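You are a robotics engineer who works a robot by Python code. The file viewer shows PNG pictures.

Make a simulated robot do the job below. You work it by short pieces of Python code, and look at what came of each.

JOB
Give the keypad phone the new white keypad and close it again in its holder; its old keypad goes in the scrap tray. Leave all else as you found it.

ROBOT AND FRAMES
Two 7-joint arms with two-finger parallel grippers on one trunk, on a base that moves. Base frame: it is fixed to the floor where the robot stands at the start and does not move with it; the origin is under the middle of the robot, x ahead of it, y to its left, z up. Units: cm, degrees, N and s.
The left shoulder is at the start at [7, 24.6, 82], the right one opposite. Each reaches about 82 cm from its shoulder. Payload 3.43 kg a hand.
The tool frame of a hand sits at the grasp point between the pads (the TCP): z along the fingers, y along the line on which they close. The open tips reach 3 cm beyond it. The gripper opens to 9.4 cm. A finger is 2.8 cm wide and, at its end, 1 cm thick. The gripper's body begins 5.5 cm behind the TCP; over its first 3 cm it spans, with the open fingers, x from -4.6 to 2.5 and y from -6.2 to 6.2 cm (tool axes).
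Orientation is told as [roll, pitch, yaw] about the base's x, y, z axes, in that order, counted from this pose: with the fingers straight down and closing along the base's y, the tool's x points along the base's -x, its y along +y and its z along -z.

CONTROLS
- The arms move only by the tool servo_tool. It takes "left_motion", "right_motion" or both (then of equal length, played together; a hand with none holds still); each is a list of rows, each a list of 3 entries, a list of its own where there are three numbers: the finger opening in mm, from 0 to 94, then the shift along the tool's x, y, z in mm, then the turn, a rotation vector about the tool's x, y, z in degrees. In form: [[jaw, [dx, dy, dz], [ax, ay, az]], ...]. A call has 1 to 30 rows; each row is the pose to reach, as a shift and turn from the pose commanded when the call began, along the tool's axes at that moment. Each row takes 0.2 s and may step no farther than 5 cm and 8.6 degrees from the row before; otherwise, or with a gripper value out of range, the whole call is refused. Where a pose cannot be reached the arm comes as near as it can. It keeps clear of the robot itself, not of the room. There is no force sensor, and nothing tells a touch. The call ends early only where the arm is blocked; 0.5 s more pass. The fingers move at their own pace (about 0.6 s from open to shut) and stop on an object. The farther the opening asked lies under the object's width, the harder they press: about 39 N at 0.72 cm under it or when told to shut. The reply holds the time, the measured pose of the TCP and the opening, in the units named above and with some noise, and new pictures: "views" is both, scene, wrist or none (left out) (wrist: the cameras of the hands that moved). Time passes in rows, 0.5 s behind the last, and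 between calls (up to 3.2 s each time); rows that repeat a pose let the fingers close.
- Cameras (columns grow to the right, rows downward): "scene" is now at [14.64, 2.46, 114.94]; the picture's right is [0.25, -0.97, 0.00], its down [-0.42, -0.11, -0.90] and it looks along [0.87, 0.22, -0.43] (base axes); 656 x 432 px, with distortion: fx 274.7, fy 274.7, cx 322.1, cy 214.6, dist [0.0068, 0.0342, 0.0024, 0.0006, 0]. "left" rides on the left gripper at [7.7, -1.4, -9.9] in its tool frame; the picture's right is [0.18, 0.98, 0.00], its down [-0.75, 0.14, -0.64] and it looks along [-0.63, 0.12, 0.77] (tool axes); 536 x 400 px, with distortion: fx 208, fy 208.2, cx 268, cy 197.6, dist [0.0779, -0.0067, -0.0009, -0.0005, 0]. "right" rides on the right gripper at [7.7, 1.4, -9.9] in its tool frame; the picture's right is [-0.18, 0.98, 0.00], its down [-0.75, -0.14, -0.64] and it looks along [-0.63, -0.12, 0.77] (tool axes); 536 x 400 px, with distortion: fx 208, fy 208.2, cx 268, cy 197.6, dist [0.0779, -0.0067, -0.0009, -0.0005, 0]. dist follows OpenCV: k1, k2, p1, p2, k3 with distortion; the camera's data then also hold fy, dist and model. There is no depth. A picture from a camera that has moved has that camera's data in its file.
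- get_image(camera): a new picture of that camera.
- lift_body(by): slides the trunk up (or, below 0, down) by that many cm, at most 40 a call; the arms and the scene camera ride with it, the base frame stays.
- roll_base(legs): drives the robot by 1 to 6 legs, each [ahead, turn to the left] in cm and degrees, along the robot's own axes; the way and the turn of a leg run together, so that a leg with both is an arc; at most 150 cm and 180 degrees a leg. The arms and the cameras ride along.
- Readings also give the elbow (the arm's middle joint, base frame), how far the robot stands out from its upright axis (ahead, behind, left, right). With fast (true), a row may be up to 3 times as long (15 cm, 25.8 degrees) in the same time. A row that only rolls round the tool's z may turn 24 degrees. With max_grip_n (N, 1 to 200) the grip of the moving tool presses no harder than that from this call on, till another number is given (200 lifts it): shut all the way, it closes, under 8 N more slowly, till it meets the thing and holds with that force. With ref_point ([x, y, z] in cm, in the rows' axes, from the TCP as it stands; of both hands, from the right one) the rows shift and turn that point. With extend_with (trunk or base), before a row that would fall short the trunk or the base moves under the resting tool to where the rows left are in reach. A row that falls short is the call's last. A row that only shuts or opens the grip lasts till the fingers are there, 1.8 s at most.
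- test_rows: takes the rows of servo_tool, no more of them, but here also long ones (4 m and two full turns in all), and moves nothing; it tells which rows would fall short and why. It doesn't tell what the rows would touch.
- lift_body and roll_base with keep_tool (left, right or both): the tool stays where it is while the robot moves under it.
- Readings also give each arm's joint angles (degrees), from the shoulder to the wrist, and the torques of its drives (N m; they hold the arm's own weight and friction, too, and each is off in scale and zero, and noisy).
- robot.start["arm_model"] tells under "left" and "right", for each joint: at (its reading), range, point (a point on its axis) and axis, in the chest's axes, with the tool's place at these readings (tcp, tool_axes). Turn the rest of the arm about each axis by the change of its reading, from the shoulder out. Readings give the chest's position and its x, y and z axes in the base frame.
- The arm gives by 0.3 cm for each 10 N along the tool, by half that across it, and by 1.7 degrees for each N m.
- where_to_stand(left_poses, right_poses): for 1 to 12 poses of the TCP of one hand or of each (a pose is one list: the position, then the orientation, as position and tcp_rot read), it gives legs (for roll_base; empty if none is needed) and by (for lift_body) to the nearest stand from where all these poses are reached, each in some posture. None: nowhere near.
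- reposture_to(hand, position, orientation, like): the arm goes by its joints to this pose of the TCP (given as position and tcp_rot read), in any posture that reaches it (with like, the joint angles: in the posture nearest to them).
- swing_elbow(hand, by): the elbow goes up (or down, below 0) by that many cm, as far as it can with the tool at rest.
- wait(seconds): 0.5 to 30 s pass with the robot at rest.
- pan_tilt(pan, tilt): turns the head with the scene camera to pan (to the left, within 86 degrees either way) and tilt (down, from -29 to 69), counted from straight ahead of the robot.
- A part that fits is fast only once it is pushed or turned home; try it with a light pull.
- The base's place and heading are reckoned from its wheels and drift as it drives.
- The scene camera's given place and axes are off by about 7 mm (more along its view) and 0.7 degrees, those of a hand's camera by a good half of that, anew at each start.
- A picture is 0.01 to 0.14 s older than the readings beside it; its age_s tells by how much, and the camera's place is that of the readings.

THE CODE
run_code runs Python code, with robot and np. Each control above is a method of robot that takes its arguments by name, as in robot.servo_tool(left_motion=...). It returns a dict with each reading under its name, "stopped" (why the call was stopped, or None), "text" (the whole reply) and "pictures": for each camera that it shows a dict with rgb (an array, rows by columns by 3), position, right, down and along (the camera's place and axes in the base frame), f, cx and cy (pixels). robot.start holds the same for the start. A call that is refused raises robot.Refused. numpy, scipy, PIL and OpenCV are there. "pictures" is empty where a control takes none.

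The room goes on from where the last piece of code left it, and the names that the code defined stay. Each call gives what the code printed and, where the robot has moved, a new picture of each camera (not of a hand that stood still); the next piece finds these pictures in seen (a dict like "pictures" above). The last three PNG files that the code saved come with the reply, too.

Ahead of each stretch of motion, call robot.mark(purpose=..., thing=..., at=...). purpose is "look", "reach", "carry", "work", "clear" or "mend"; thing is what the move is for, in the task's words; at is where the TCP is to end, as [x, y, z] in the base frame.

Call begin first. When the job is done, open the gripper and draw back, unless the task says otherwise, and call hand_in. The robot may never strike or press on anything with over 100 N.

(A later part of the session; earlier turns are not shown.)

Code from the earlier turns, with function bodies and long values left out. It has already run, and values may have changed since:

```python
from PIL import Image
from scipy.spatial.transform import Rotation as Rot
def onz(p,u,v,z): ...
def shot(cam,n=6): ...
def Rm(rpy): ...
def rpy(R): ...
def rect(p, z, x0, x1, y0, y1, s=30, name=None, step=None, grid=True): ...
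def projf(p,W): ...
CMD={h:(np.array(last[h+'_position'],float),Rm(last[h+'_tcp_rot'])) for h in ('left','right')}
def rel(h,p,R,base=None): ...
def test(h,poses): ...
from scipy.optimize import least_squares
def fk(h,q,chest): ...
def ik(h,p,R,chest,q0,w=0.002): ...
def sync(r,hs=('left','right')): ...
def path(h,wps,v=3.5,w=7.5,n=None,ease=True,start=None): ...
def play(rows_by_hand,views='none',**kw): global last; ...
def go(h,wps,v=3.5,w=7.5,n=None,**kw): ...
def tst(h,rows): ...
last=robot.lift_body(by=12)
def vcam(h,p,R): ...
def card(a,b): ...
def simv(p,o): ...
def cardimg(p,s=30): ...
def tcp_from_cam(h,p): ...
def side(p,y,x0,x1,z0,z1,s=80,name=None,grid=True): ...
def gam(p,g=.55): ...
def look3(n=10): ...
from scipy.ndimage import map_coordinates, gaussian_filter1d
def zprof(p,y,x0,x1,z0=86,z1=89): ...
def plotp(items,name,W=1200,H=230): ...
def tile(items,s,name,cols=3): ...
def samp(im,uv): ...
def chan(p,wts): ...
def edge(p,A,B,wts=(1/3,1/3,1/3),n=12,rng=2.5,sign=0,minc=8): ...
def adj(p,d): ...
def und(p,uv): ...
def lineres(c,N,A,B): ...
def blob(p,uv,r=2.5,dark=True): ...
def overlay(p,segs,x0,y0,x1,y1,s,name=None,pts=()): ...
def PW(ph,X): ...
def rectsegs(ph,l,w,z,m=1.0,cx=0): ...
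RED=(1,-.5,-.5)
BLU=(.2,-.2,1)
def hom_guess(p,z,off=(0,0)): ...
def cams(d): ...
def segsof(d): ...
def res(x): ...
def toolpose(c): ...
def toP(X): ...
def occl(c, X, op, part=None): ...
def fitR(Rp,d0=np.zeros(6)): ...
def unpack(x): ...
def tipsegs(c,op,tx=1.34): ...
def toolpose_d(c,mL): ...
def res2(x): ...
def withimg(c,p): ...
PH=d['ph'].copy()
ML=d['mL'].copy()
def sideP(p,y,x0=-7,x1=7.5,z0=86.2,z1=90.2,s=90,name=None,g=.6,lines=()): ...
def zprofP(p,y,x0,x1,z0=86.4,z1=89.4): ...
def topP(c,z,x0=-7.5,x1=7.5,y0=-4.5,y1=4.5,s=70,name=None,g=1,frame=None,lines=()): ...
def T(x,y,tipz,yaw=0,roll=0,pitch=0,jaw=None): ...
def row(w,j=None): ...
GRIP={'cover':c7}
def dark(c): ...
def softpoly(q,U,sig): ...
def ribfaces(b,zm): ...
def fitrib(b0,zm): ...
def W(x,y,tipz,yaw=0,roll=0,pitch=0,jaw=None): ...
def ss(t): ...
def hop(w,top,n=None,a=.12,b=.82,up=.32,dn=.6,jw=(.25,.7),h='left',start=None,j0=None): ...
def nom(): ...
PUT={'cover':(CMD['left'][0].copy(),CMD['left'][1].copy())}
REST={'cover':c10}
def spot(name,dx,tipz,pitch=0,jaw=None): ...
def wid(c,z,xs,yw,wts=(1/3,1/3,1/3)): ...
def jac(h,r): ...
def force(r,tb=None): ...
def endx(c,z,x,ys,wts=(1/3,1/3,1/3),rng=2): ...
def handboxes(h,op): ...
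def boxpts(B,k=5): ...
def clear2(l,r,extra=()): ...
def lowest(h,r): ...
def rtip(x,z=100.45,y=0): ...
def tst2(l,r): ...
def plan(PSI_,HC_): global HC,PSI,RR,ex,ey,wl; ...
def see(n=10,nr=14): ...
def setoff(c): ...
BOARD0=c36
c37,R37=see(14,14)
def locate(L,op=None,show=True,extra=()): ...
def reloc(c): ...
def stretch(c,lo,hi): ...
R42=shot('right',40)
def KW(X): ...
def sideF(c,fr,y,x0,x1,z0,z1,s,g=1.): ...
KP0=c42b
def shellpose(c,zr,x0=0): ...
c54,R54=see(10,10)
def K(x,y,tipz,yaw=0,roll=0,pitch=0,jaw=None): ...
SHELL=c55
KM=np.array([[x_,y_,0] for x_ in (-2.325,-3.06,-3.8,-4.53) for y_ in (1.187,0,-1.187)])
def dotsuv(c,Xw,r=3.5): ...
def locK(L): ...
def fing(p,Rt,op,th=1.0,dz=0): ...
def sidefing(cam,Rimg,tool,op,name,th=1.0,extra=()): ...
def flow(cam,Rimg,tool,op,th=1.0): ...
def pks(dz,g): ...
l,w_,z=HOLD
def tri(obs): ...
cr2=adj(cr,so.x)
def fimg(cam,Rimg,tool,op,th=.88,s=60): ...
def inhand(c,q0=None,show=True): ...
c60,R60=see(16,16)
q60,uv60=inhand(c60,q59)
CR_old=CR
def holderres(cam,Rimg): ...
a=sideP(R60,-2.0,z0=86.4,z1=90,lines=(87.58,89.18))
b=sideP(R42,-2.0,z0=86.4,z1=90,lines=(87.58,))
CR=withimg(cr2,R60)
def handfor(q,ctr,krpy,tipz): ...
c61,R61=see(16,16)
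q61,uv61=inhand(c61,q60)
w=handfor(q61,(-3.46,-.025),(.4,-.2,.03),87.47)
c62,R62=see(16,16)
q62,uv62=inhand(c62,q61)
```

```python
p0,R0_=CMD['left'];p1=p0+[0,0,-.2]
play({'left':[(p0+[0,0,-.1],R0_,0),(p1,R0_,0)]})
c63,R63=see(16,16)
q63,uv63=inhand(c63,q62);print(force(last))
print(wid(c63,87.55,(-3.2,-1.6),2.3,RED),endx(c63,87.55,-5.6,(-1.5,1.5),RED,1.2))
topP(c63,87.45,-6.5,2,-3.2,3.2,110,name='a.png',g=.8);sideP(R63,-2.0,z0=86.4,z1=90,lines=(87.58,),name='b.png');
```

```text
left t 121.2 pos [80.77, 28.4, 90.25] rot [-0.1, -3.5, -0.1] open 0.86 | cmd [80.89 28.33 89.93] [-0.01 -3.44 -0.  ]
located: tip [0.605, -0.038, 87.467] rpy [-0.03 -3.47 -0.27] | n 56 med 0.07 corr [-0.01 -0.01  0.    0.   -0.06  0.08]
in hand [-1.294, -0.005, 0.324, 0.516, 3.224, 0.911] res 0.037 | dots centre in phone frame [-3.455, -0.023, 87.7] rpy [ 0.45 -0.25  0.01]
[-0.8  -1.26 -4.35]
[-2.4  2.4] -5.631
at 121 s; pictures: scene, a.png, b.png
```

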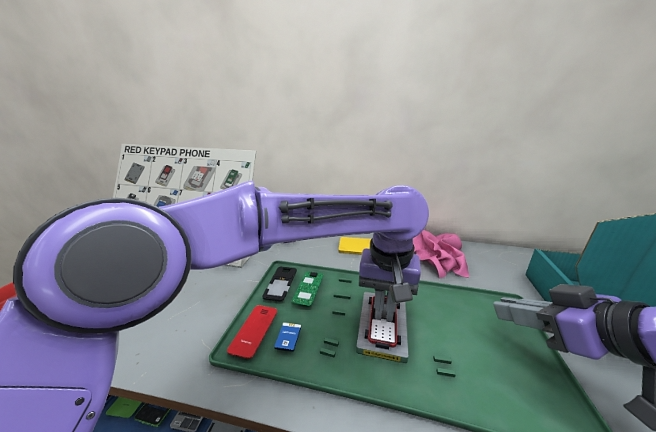

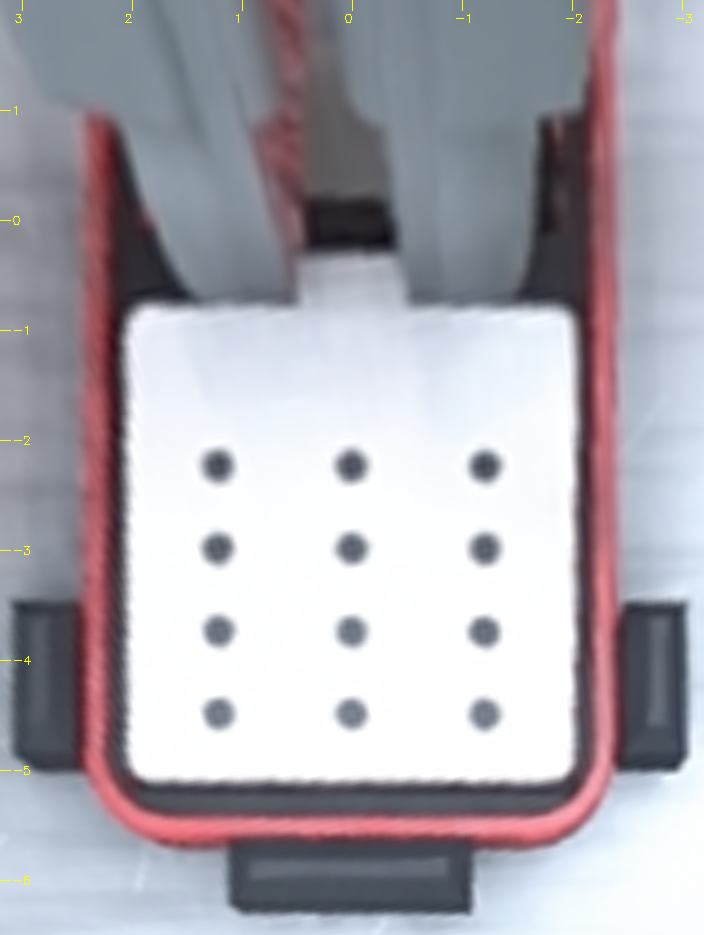

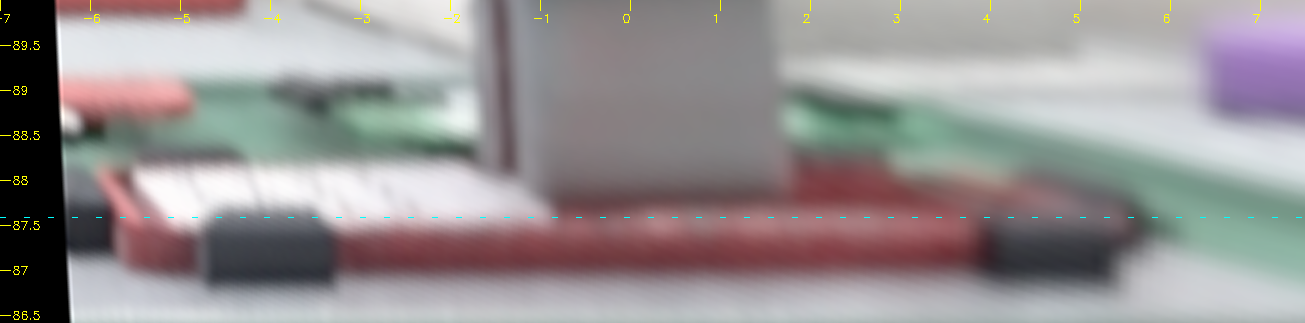

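```python
p0,R0_=CMD['left']
robot.mark(purpose='clear',thing='new white keypad',at=np.round(p0+[0,0,.9],2).tolist())
play({'left':[(p0+[0,0,.15],R0_,0),(p0+[0,0,.15],R0_,14),(p0+[0,0,.5],R0_,14),(p0+[0,0,.9],R0_,14)]})
c64,R64=see(16,16)
q64,uv64=inhand(c64,q63+[0,0,-.9,0,1,0]);print(force(last))
print(wid(c64,87.55,(-3.2,-1.6),2.3,RED),endx(c64,87.55,-5.6,(-1.5,1.5),RED,1.2))
Image.fromarray(np.hstack([topP(c64,87.4,-6.5,2,-3.2,3.2,100,g=.8),topP(KP0,87.4,-6.5,2,-3.2,3.2,100,g=.8)])).save('a.png');sideP(R64,-2.0,z0=86.4,z1=90,lines=(87.58,),name='b.png');
```

```text
left t 122.5 pos [80.76, 28.3, 90.87] rot [-0.1, -3.5, -0.1] open 1.35 | cmd [80.89 28.33 90.83] [-0.01 -3.44 -0.  ]
located: tip [0.477, -0.086, 88.092] rpy [-0.05 -3.45 -0.28] | n 52 med 0.04 corr [-0.02 -0.08 -0.03  0.01 -0.08  0.07]
in hand [-1.26, 0.055, -0.586, 0.143, 4.726, 1.082] res 0.037 | dots centre in phone frame [-3.492, -0.019, 87.492] rpy [0.08 1.28 0.15]
[-2.36 -0.66  2.63]
[-2.4   2.41] -5.633
at 123 s; pictures: scene, left, a.png, b.png
```

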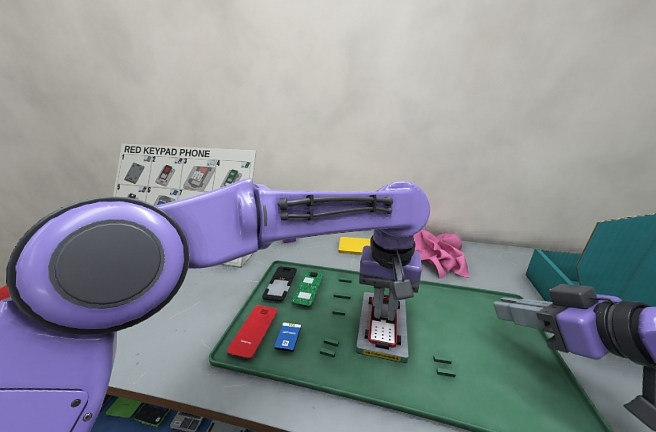

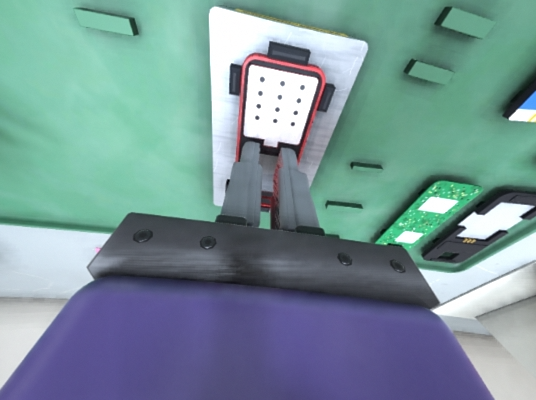

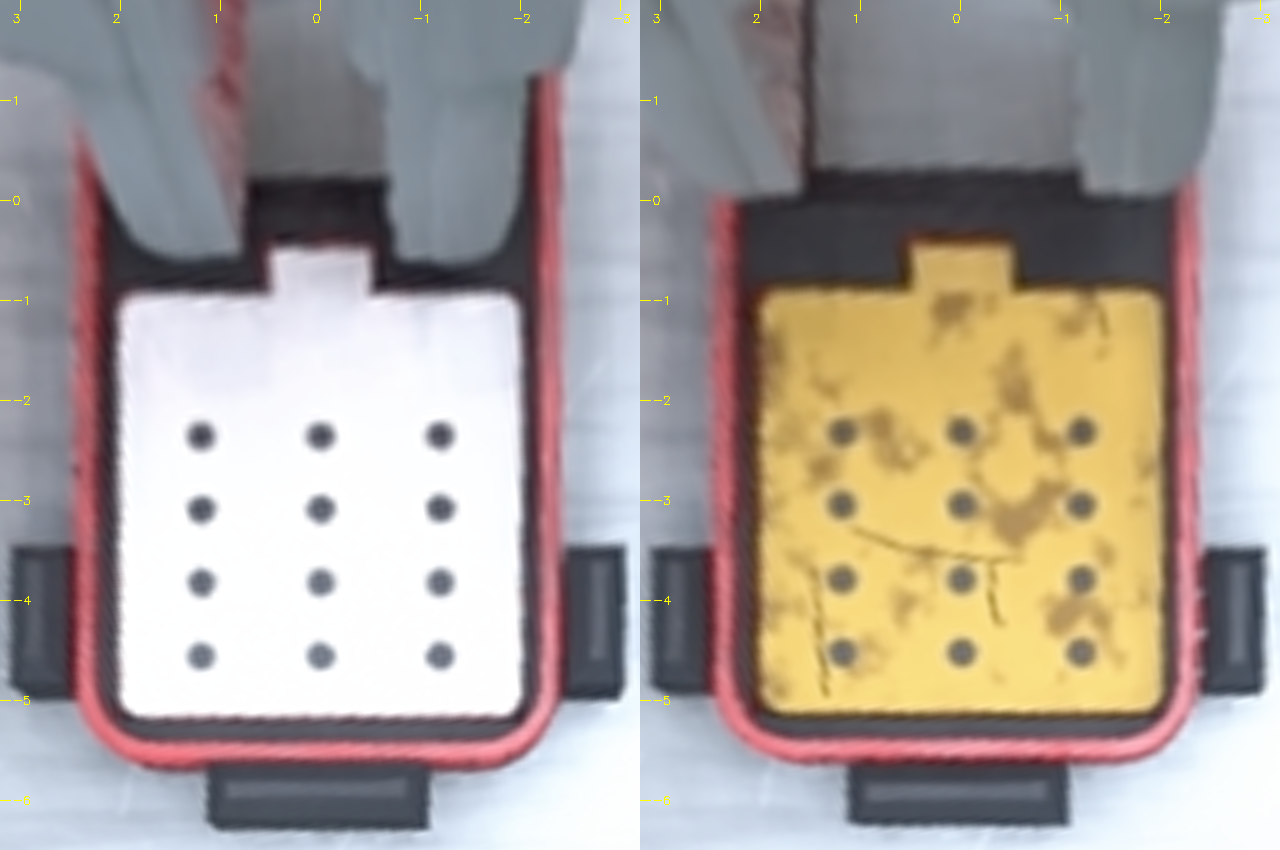

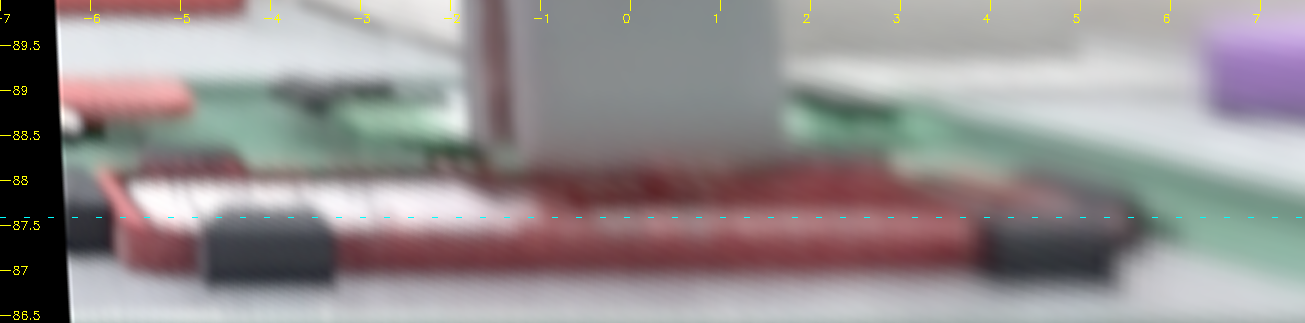

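```python
setoff(c64)
wA=T(-3.0,0,88.0,jaw=14);wB=T(-3.0,0,86.95,jaw=14)
robot.mark(purpose='work',thing='new white keypad',at=np.round(T(-3,0,87.4)[0],2).tolist())
rows=path('left',[wA],v=1.3,n=4)+[row(T(-3,0,z_),14) for z_ in (87.6,87.25,86.95)]
play({'left':rows})
c65,R65=see(10,10);print(force(last))
sideP(R65,-2.0,z0=86.4,z1=90,lines=(87.58,),name='b.png');
print({k:(v[0].round(2),rpy(v[1])) for k,v in PUT.items()})
Image.fromarray(np.hstack([REST['board']['rgb'],GRIP['board']['rgb']])).save('a.png')
```

```text
left t 124.3 pos [77.63, 28.45, 90.26] rot [-0.1, -0.2, 0.8] open 1.35 | cmd [77.59 28.37 89.69] [0.04 0.01 0.93]
located: tip [-2.889, 0.028, 87.334] rpy [ 0.03 -0.13  0.58] | n 36 med 0.05 corr [-0.01  0.05 -0.07 -0.02 -0.03  0.12]
[-2.7  -1.13 -7.79]
{'cover': (array([73.17, 51.2 , 88.96]), array([-0.12, -0.  , -0.98])), 'battery': (array([73.27, 44.62, 89.35]), array([-0.12, -7.49,  4.44])), 'frame': (array([87.04, 51.43, 89.13]), array([-0.12,  0.01,  3.22])), 'board': (array([90.21, 44.72, 89.46]), array([-0.12, -0.  , -0.58])), 'shell': (array([78.65, 28.32, 89.82]), array([ 0.14, -0.24,  0.66]))}
at 124 s; pictures: scene, left, b.png, a.png
```

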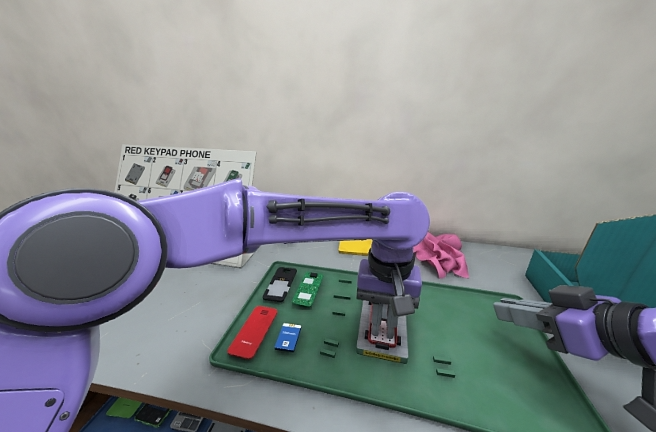

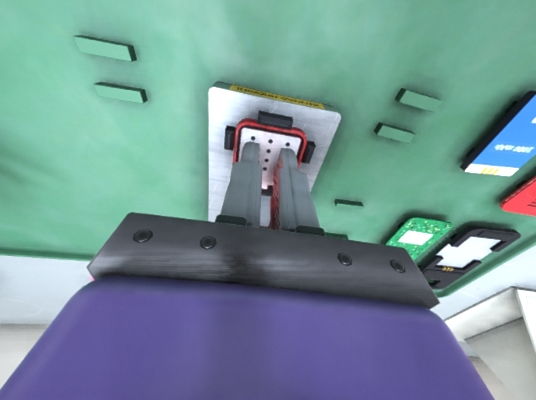

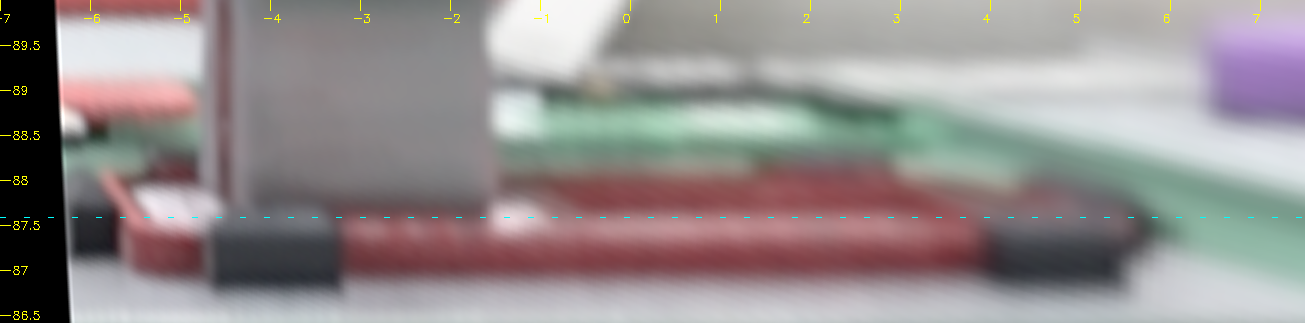

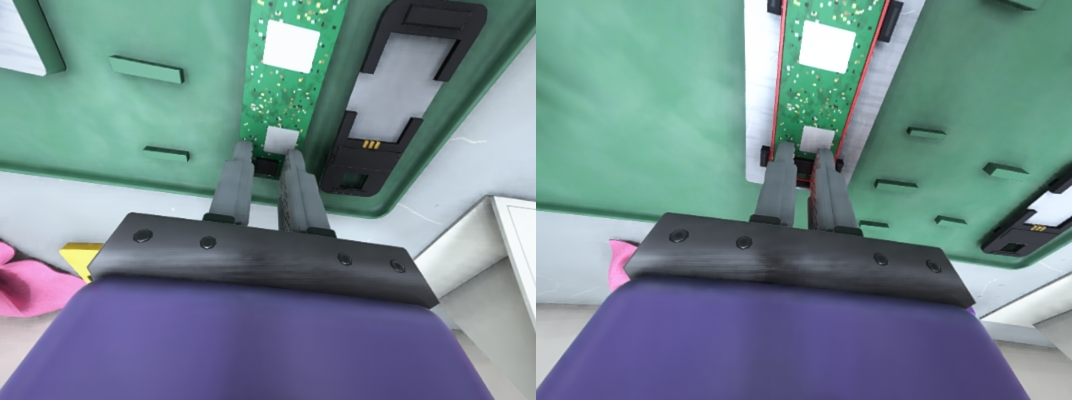

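```python
pb,Rb=PUT['board']
w=(pb+[0,0,.1],Rb,23)
robot.mark(purpose='reach',thing='circuit board',at=np.round(pb,2).tolist())
rows=hop(w,92.6,n=14,a=.15,b=.8,up=.3,dn=.62)
play({'left':rows})
L66=shot('left',12)
def campose(L):
    c=adj(L,ML);c['tool']=toolpose(c);c['cmd']=(CMD['left'][0].copy(),CMD['left'][1].copy());return c
from scipy.ndimage import gaussian_filter
def match(ref,P,cur,q0=np.zeros(6),pri=(.3,.3,.3,1,1,2),sig=(2.,.8),show=True,hp=None):
    """pose of the tips in the part's frame (= phone frame when seated): image match of points P with the located picture ref"""
    p,R=ref['tool'];t=p+R@[0,0,3];Xw=PW(PH,P);uv0=projf(ref,Xw)
    def cam(q):
        D=Rot.from_rotvec(np.radians(q[3:])).as_matrix();c={k:v for k,v in ref.items() if not isinstance(k,tuple)}
        c['position']=t+q[:3]+D@(ref['position']-t)
        for k in ('right','down','along'): c[k]=D@ref[k]
        return c
    ok=(uv0>3).all(1)&(uv0[:,0]<532)&(uv0[:,1]<396);q=np.array(q0,float)
    for s in sig:
        def prep(im):
            a=np.sqrt(im.astype(float)+4);o=gaussian_filter(a,(s,s,0))
            return o-gaussian_filter(a,(hp,hp,0)) if hp else o
        A,B=prep(ref['rgb']),prep(cur['rgb']);u=projf(cam(q),Xw);m=ok&(u>3).all(1)&(u[:,0]<532)&(u[:,1]<396)
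        sm=lambda I,u:np.stack([map_coordinates(I[...,k],[u[:,1],u[:,0]],order=1,mode='nearest') for k in range(3)],1)
        a=sm(A,uv0[m]);a=(a-a.mean(0))/a.std()
        def f(q):
            b=sm(B,projf(cam(q),Xw[m]));b=(b-b.mean(0));b=b*((a*b).sum(0)/(b*b).sum(0))
            return np.r_[(q-q0)/np.array(pri)*.3,(a-b).ravel()]
        so=least_squares(f,q,loss='soft_l1',f_scale=.3,diff_step=None,x_scale=[.1,.1,.1,.5,.5,.5],jac='3-point');q=so.x
    c=cam(q);c['rgb']=cur['rgb'];c['tool']=toolpose(c);p2,R2=c['tool']
    if show: print('tip in part frame',toP(p2+R2@[0,0,3]).round(3).tolist(),'rpy',(rpy(R2)-[0,0,PH[2]]).round(2).tolist(),'| q',q.round(3).tolist(),'rms',np.std(so.fun[6:]).round(3))
    c['q']=q;return c
def grid(x0,x1,y0,y1,z,d=.06):
    X,Y=np.meshgrid(np.arange(x0,x1,d),np.arange(y0,y1,d));return np.c_[X.ravel(),Y.ravel(),np.full(X.size,z)]
PB=grid(-5,2.3,-1.95,1.95,87.53)
g=GRIP['board'];print(toP(g['tool'][0]+g['tool'][1]@[0,0,3]),rpy(g['tool'][1]))
m0=match(g,PB,REST['board'],sig=(4,2,.8));m1=match(g,PB,L66,sig=(4,2,.8))
Image.fromarray(np.hstack([topP(v,87.53,-6,6,-3,3,70) for v in (g,m0,m1,BOARD0)])).save('a.png')
```

```text
left t 128.0 pos [90.22, 44.71, 89.69] rot [-0.2, -0.1, -0.7] open 2.82 | cmd [90.21 44.72 89.56] [-0.12 -0.   -0.58]
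[ 3.98  0.02 87.63] [-0.26 -0.4   0.49]
tip in part frame [4.0, 0.013, 87.488] rpy [0.81, 0.6, -0.22] | q [0.018, -0.003, -0.145, 1.06, 1.008, -0.058] rms 0.118
tip in part frame [3.868, -0.001, 87.732] rpy [0.25, 0.3, -0.51] | q [-0.114, -0.018, 0.099, 0.506, 0.703, -0.351] rms 0.092
at 128 s; pictures: scene, left, a.png
```

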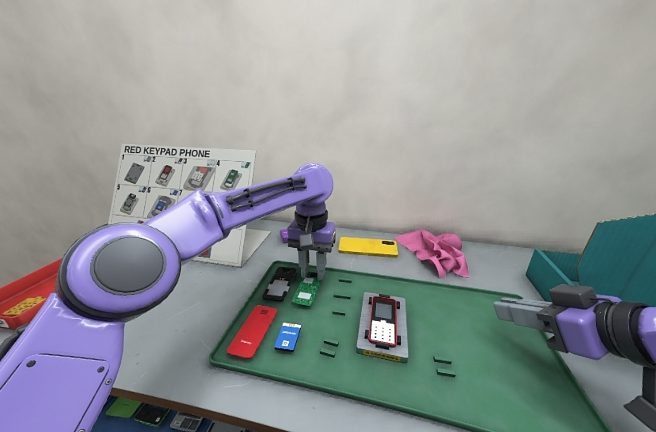

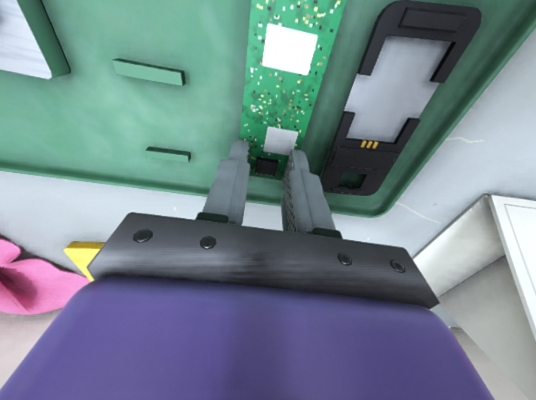

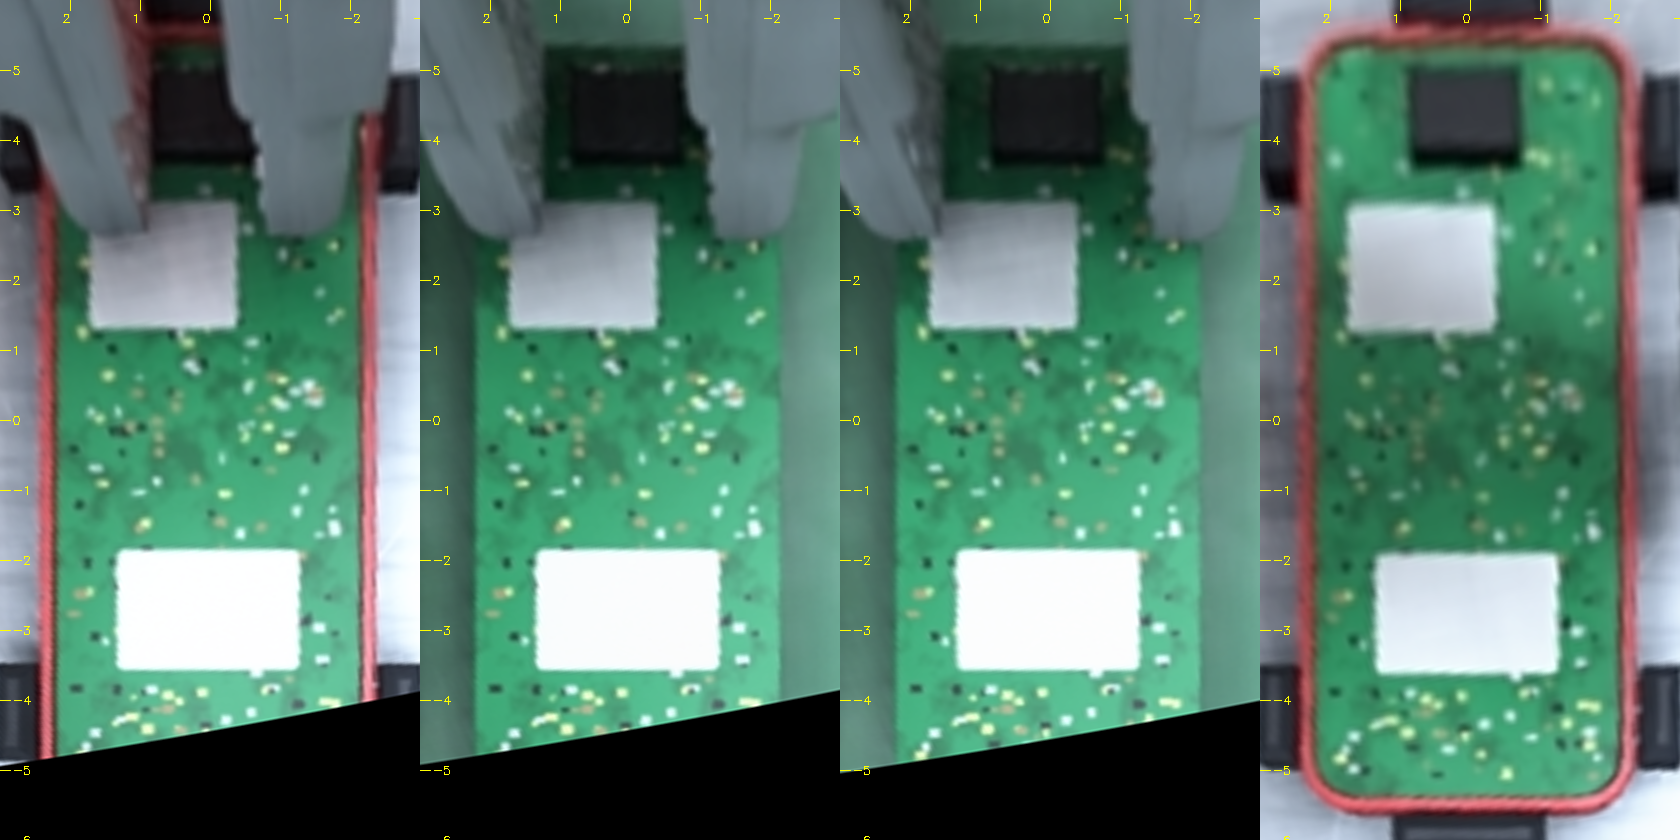

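```python
def corr(m,tip,ypr=(0,0,0),yaw0=0):
    """command pose that brings the tips to 'tip' in the part's frame (part turned by yaw0 against the phone)"""
    p,R=m['tool'];t=toP(p+R@[0,0,3]);d=Rot.from_euler('z',PH[2]+yaw0,degrees=True).apply(np.array(tip)-t)
    p0,R0_=CMD['left'];D=Rot.from_euler('xyz',ypr,degrees=True).as_matrix();R1=D@R0_
    return (p0+R0_@[0,0,3]+d-R1@[0,0,3],R1)
p1,R1_=corr(m1,(3.98,0.016,87.62),(0,0,.3),-1.4)
play({'left':[(p1,R1_,22),(p1,R1_,22),(p1,R1_,0)]},max_grip_n=14)
L67=shot('left',12);m2=match(g,PB,L67)
Image.fromarray(np.hstack([topP(v,87.53,-6,6,-3,3,70) for v in (g,m2)])).save('a.png')
```

```text
left t 129.5 pos [90.35, 44.78, 89.75] rot [-0.2, -0.1, 0.0] open 1.54 | cmd [90.32 44.74 89.45] [-0.12 -0.   -0.28]
tip in part frame [4.002, 0.01, 87.68] rpy [-0.03, 0.41, -0.05] | q [0.019, -0.006, 0.047, 0.225, 0.81, 0.11] rms 0.091
at 130 s; pictures: scene, left, a.png
```

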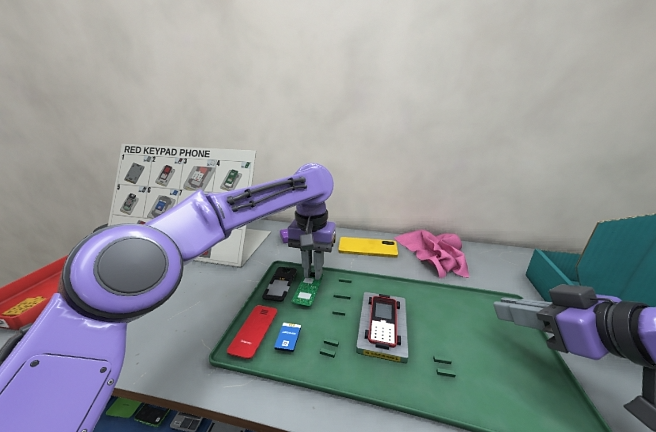

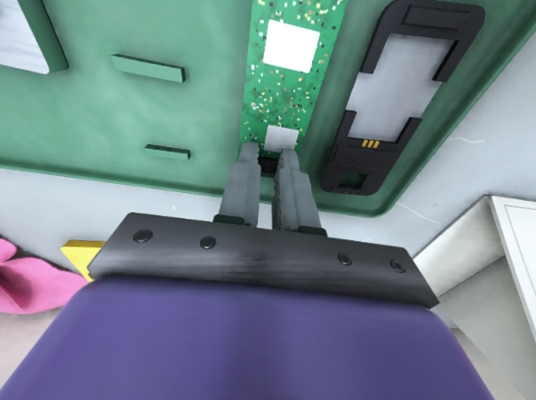

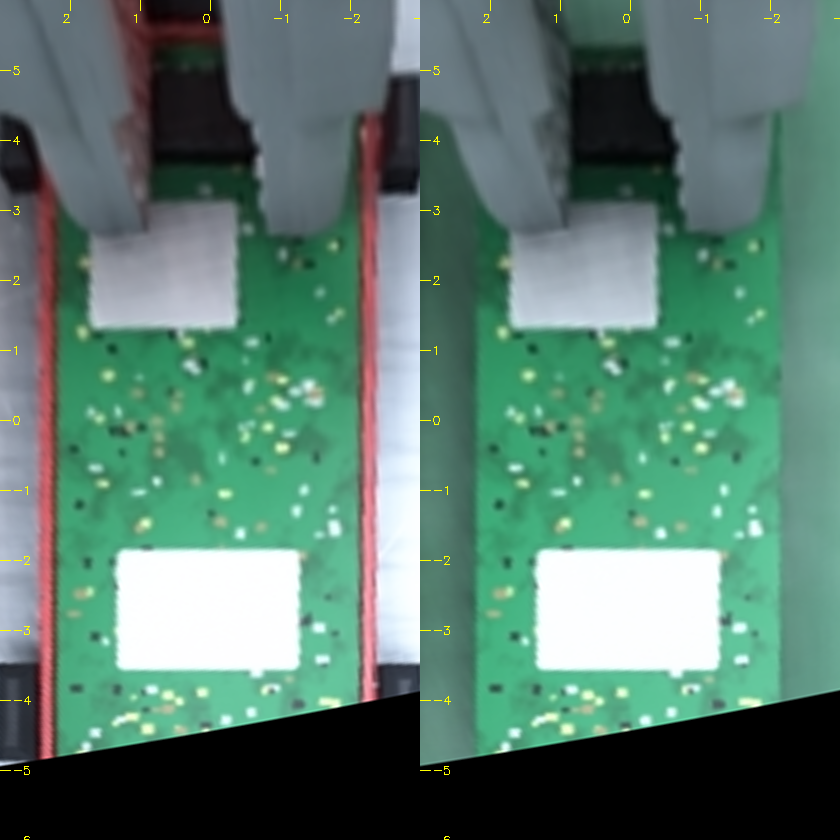

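```python
nom()
w=T(4.0,0.0,88.45,jaw=0)
robot.mark(purpose='carry',thing='circuit board',at=np.round(T(4,0,87.65)[0],2).tolist())
play({'left':hop(w,92.4,n=14,a=.15,b=.8,up=.3,dn=.65)})
c68,R68=see(14,14)
m3=match(g,PB,c68)
mb=match(BOARD0,PB,c68,q0=[4,-.1,-1.68,0,0,0],sig=(3,1.5,.9),hp=8);mg=match(BOARD0,PB,g,q0=[4,-.1,-1.68,0,0,0],sig=(3,1.5,.9),hp=8)
for v in (BOARD0,g,c64,c68): print(wid(v,87.55,(-3.2,-1.6),2.4,RED),wid(v,87.55,(0,2),2.4,RED),endx(v,87.55,-5.6,(-1.5,1.5),RED,1.2))
sideP(R68,-2.0,z0=86.4,z1=90,lines=(87.58,),name='b.png')
Image.fromarray(np.hstack([topP(v,87.53,-6,6,-3,3,70) for v in (BOARD0,mb,mg)])).save('a.png')
```

```text
left t 132.8 pos [84.45, 28.45, 91.42] rot [0.0, -0.1, 0.8] open 1.54 | cmd [84.42 28.44 91.21] [-0.12  0.    0.87]
located: tip [3.999, 0.059, 88.529] rpy [ 0.11 -0.09  0.62] | n 41 med 0.06 corr [-0.09 -0.   -0.07  0.02 -0.07  0.09]
tip in part frame [4.002, 0.016, 87.692] rpy [-0.61, 0.22, -0.02] | q [0.02, 0.0, 0.059, -0.353, 0.614, 0.142] rms 0.056
tip in part frame [3.946, 0.042, 87.698] rpy [0.02, 0.73, 0.15] | q [3.934, -0.016, -1.628, 0.051, 0.756, -0.081] rms 0.441
tip in part frame [3.925, 0.037, 87.664] rpy [-0.19, -0.15, -0.06] | q [3.913, -0.021, -1.663, -0.154, -0.129, -0.295] rms 0.431
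[-2.38  2.24] [-2.4   2.22] -5.617
[-2.37  2.43] [-2.38  2.43] nan
[-2.4   2.41] [-2.41  2.35] -5.633
[-2.4   2.44] [-2.41  2.43] nan
at 133 s; pictures: scene, left, b.png, a.png
```

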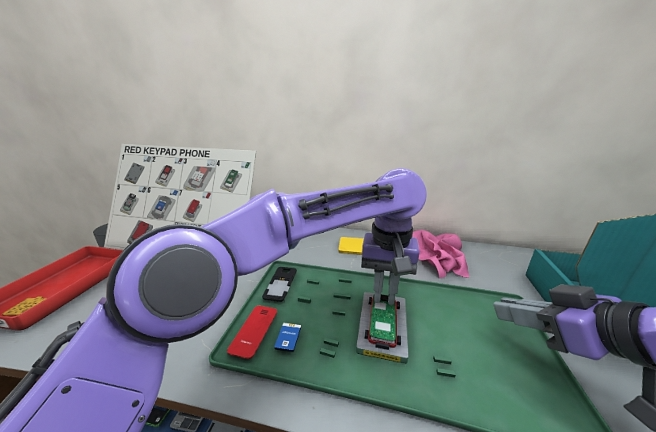

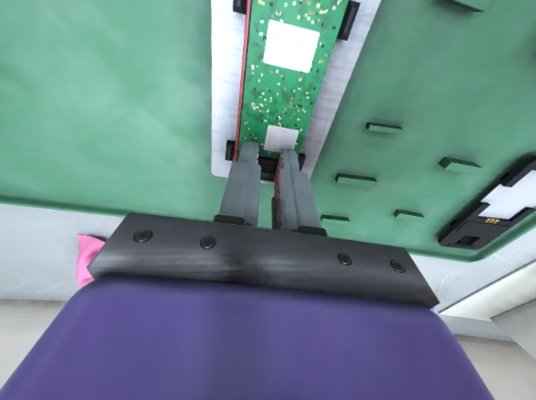

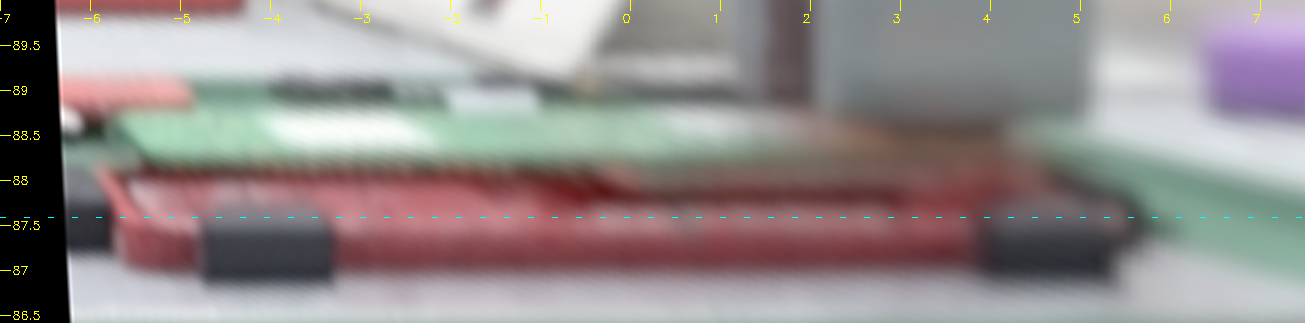

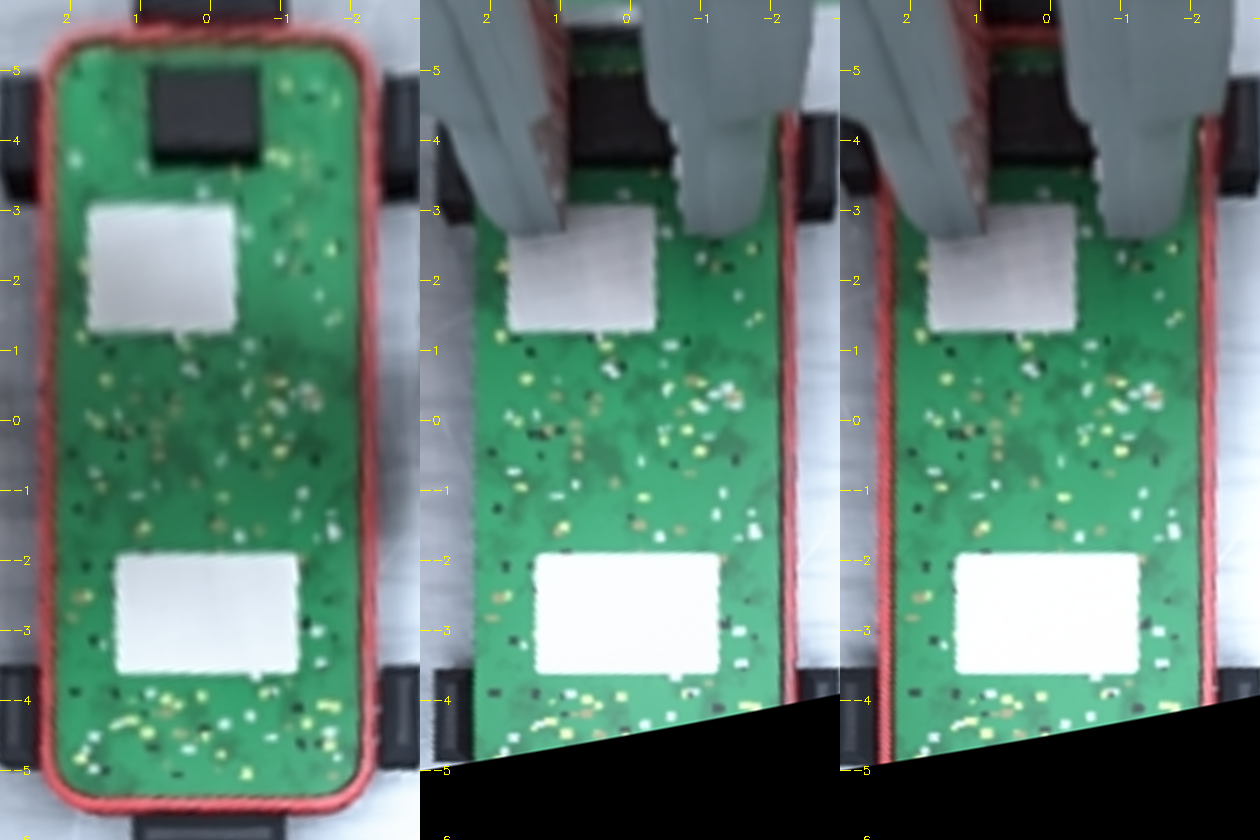

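```python
setoff(c68)
kb=dict(roll=-.25,pitch=.3,yaw=0.0,jaw=0)
go('left',[T(4.0,0.0,88.02,**kb)],v=.25,n=3)
c69,R69=see(14,14);m4=match(g,PB,c69)
def partpose(c,m,pts):
    """where part-frame points now lie in the phone frame"""
    (p,R),(p2,R2)=c['tool'],m['tool'];return np.array([toP(p+R@R2.T@(PW(PH,x)-p2)).round(3) for x in pts])
print(partpose(c69,m4,[[-5,0,87.53],[0,0,87.53],[5,0,87.53]]).tolist())
print(wid(c69,87.55,(-3.2,-1.6),2.4,RED),wid(c69,87.55,(0,2),2.4,RED))
sideP(R69,-2.0,z0=86.4,z1=90,lines=(87.58,),name='b.png')
Image.fromarray(np.hstack([topP(g,87.53,-6,6,-3,3,80),topP(c69,87.8,-6,6,-3,3,80)])).save('a.png')
```

```text
left t 133.7 pos [84.5, 28.54, 90.8] rot [-0.5, 0.2, 0.8] open 1.54 | cmd [84.44 28.39 90.7 ] [-0.48  0.39  0.89]
located: tip [4.022, 0.034, 88.0] rpy [-0.47  0.3   0.63] | n 41 med 0.05 corr [-0.07  0.04 -0.06 -0.   -0.05  0.21]
tip in part frame [4.002, 0.014, 87.696] rpy [-0.67, 0.16, -0.03] | q [0.019, -0.001, 0.063, -0.41, 0.553, 0.126] rms 0.063
[[-4.98, 0.018, 87.856], [0.02, 0.019, 87.844], [5.02, 0.02, 87.832]]
[-2.4   2.28] [-2.41  2.26]
at 134 s; pictures: scene, left, b.png, a.png
```

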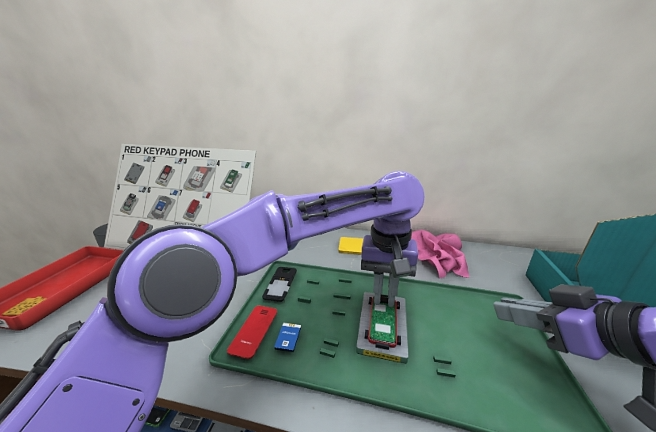

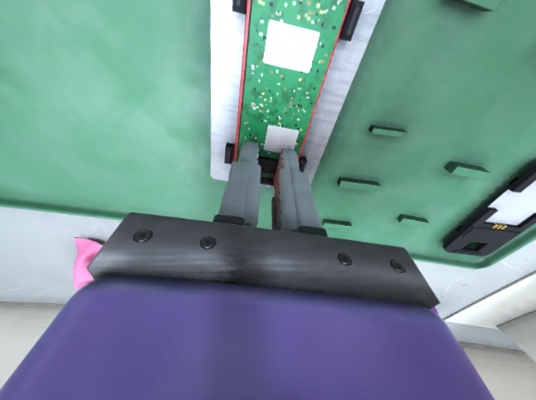

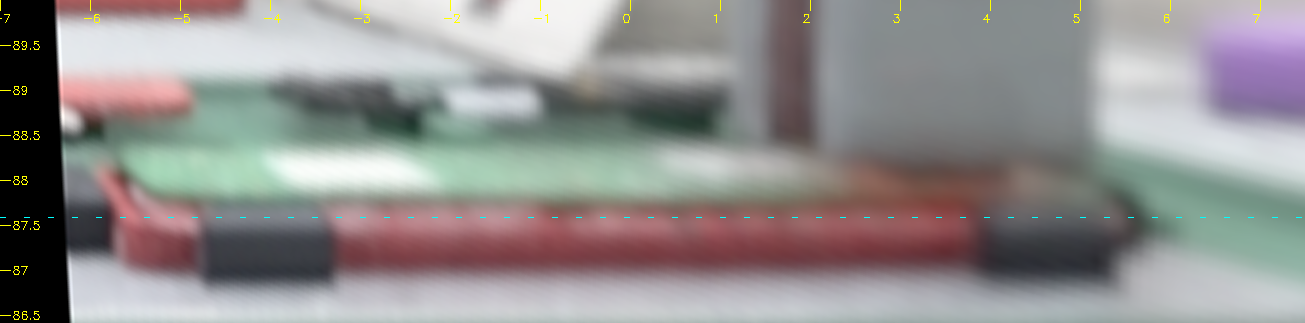

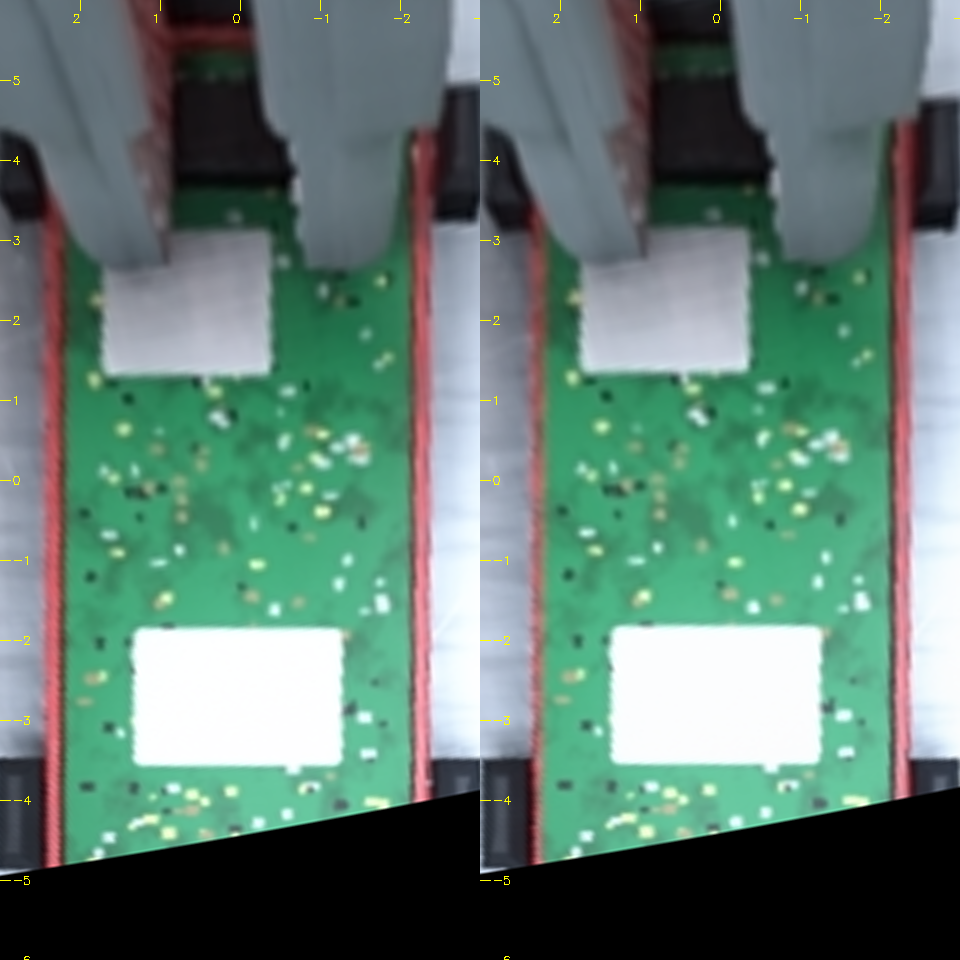

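```python
p0,R0_=CMD['left'];d=np.array([-.02,-.045,0])
play({'left':[(p0+d+[0,0,dz_],R0_,0) for dz_ in (-.06,-.2,-.34)]})
c70,R70=see(14,14);m5=match(g,PB,c70);print(force(last))
print(partpose(c70,m5,[[-5,0,87.53],[0,0,87.53],[5,0,87.53]]).tolist())
print(wid(c70,87.55,(-3.2,-1.6),2.4,RED),wid(c70,87.55,(0,2),2.4,RED))
sideP(R70,-2.0,z0=86.4,z1=90,lines=(87.58,),name='b.png')
Image.fromarray(np.hstack([topP(g,87.53,-6,6,-3,3,80),topP(c70,87.53,-6,6,-3,3,80)])).save('a.png')
```

```text
left t 134.7 pos [84.42, 28.29, 90.55] rot [-0.5, 0.2, 0.9] open 1.54 | cmd [84.42 28.35 90.36] [-0.48  0.39  0.89]
located: tip [3.988, -0.1, 87.716] rpy [-0.68  0.26  0.63] | n 41 med 0.05 corr [-0.05  0.03  0.   -0.01 -0.05  0.07]
tip in part frame [4.002, 0.013, 87.684] rpy [-0.43, 0.17, 0.01] | q [0.02, -0.002, 0.052, -0.173, 0.562, 0.167] rms 0.067
[-2.37 -1.33  0.75]
[[-5.013, -0.108, 87.577], [-0.014, -0.111, 87.568], [4.986, -0.115, 87.56]]
[-2.43  2.37] [ nan 2.36]
at 135 s; pictures: scene, b.png, a.png
```

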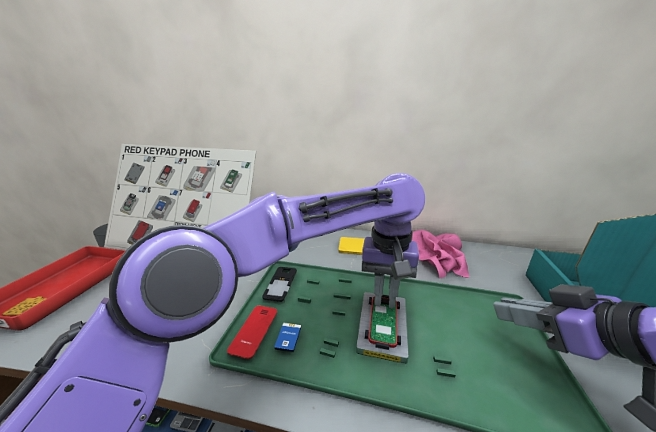

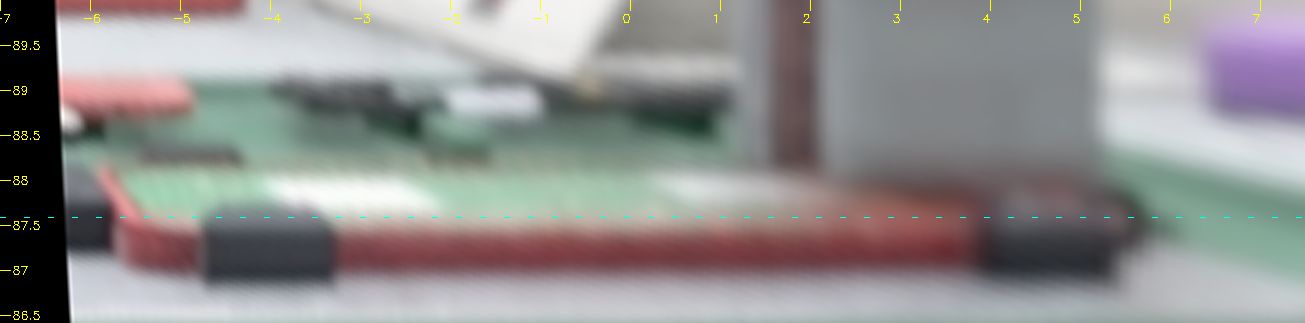

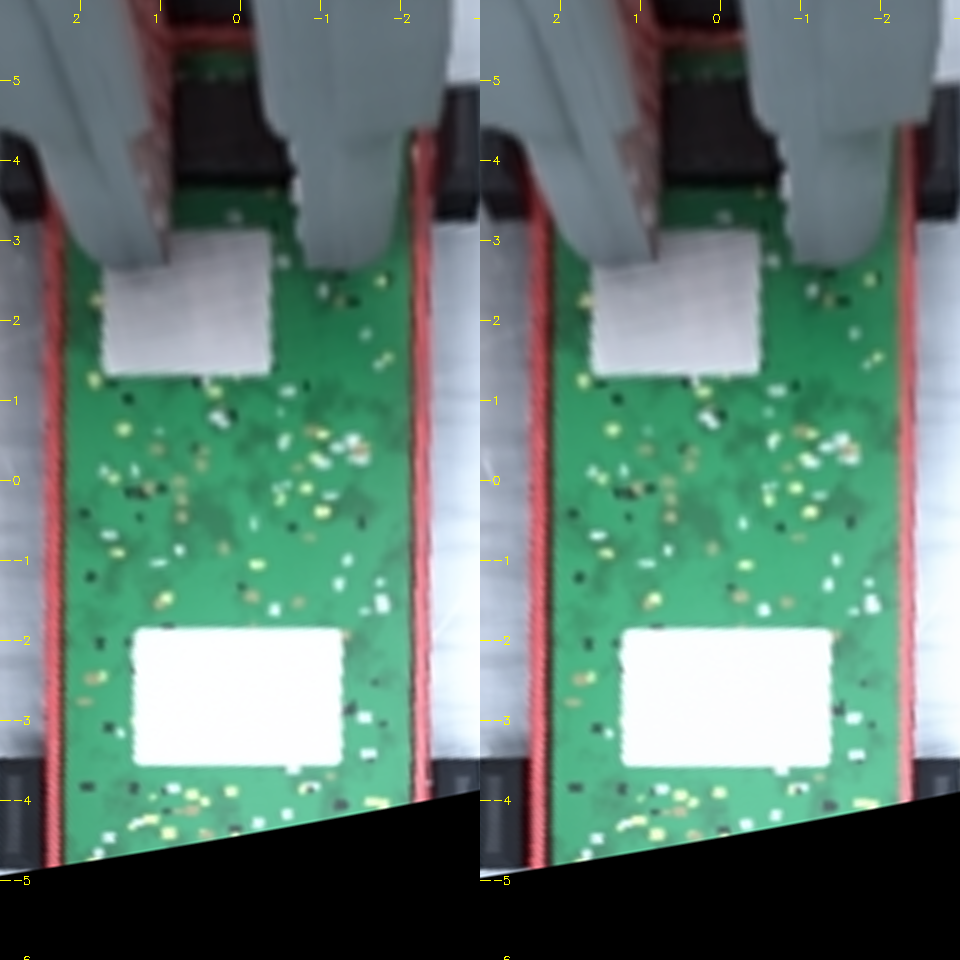

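```python
p0,R0_=CMD['left']
robot.mark(purpose='work',thing='circuit board',at=np.round(p0+[0,.04,-.05],2).tolist())
play({'left':[(p0+[0,.04,dz_],R0_,0) for dz_ in (-.1,-.3,-.48)]})
c71,R71=see(14,14);m6=match(g,PB,c71);print(force(last))
print(partpose(c71,m6,[[-5,0,87.53],[0,0,87.53],[5,0,87.53]]).tolist())
print(wid(c71,87.55,(-3.2,-1.6),2.4,RED),wid(c71,87.55,(0,2),2.4,RED))
a=sideP(R71,-2.0,z0=86.4,z1=89,lines=(87.58,));CRn=CR;CR=CR_old;b=sideP(R37,-2.0,z0=86.4,z1=89,lines=(87.58,));CR=CRn
Image.fromarray(np.vstack([a,b])).save('b.png')
Image.fromarray(np.hstack([topP(g,87.53,-6,6,-3,3,80),topP(c71,87.53,-6,6,-3,3,80)])).save('a.png')
```

```text
left t 135.7 pos [84.43, 28.4, 90.56] rot [-0.8, -0.2, 0.9] open 1.54 | cmd [84.42 28.39 89.88] [-0.48  0.39  0.89]
located: tip [3.968, -0.109, 87.641] rpy [-0.58  0.01  0.67] | n 41 med 0.04 corr [ 0.01 -0.02  0.01 -0.   -0.02  0.17]
tip in part frame [3.996, 0.012, 87.639] rpy [-1.1, 0.2, 0.05] | q [0.014, -0.003, 0.006, -0.847, 0.592, 0.212] rms 0.059
[-4.38 -1.55 -7.34]
[[-5.026, -0.116, 87.502], [-0.027, -0.119, 87.519], [4.973, -0.121, 87.535]]
[-2.44  2.35] [ nan 2.36]
at 136 s; pictures: scene, b.png, a.png
```

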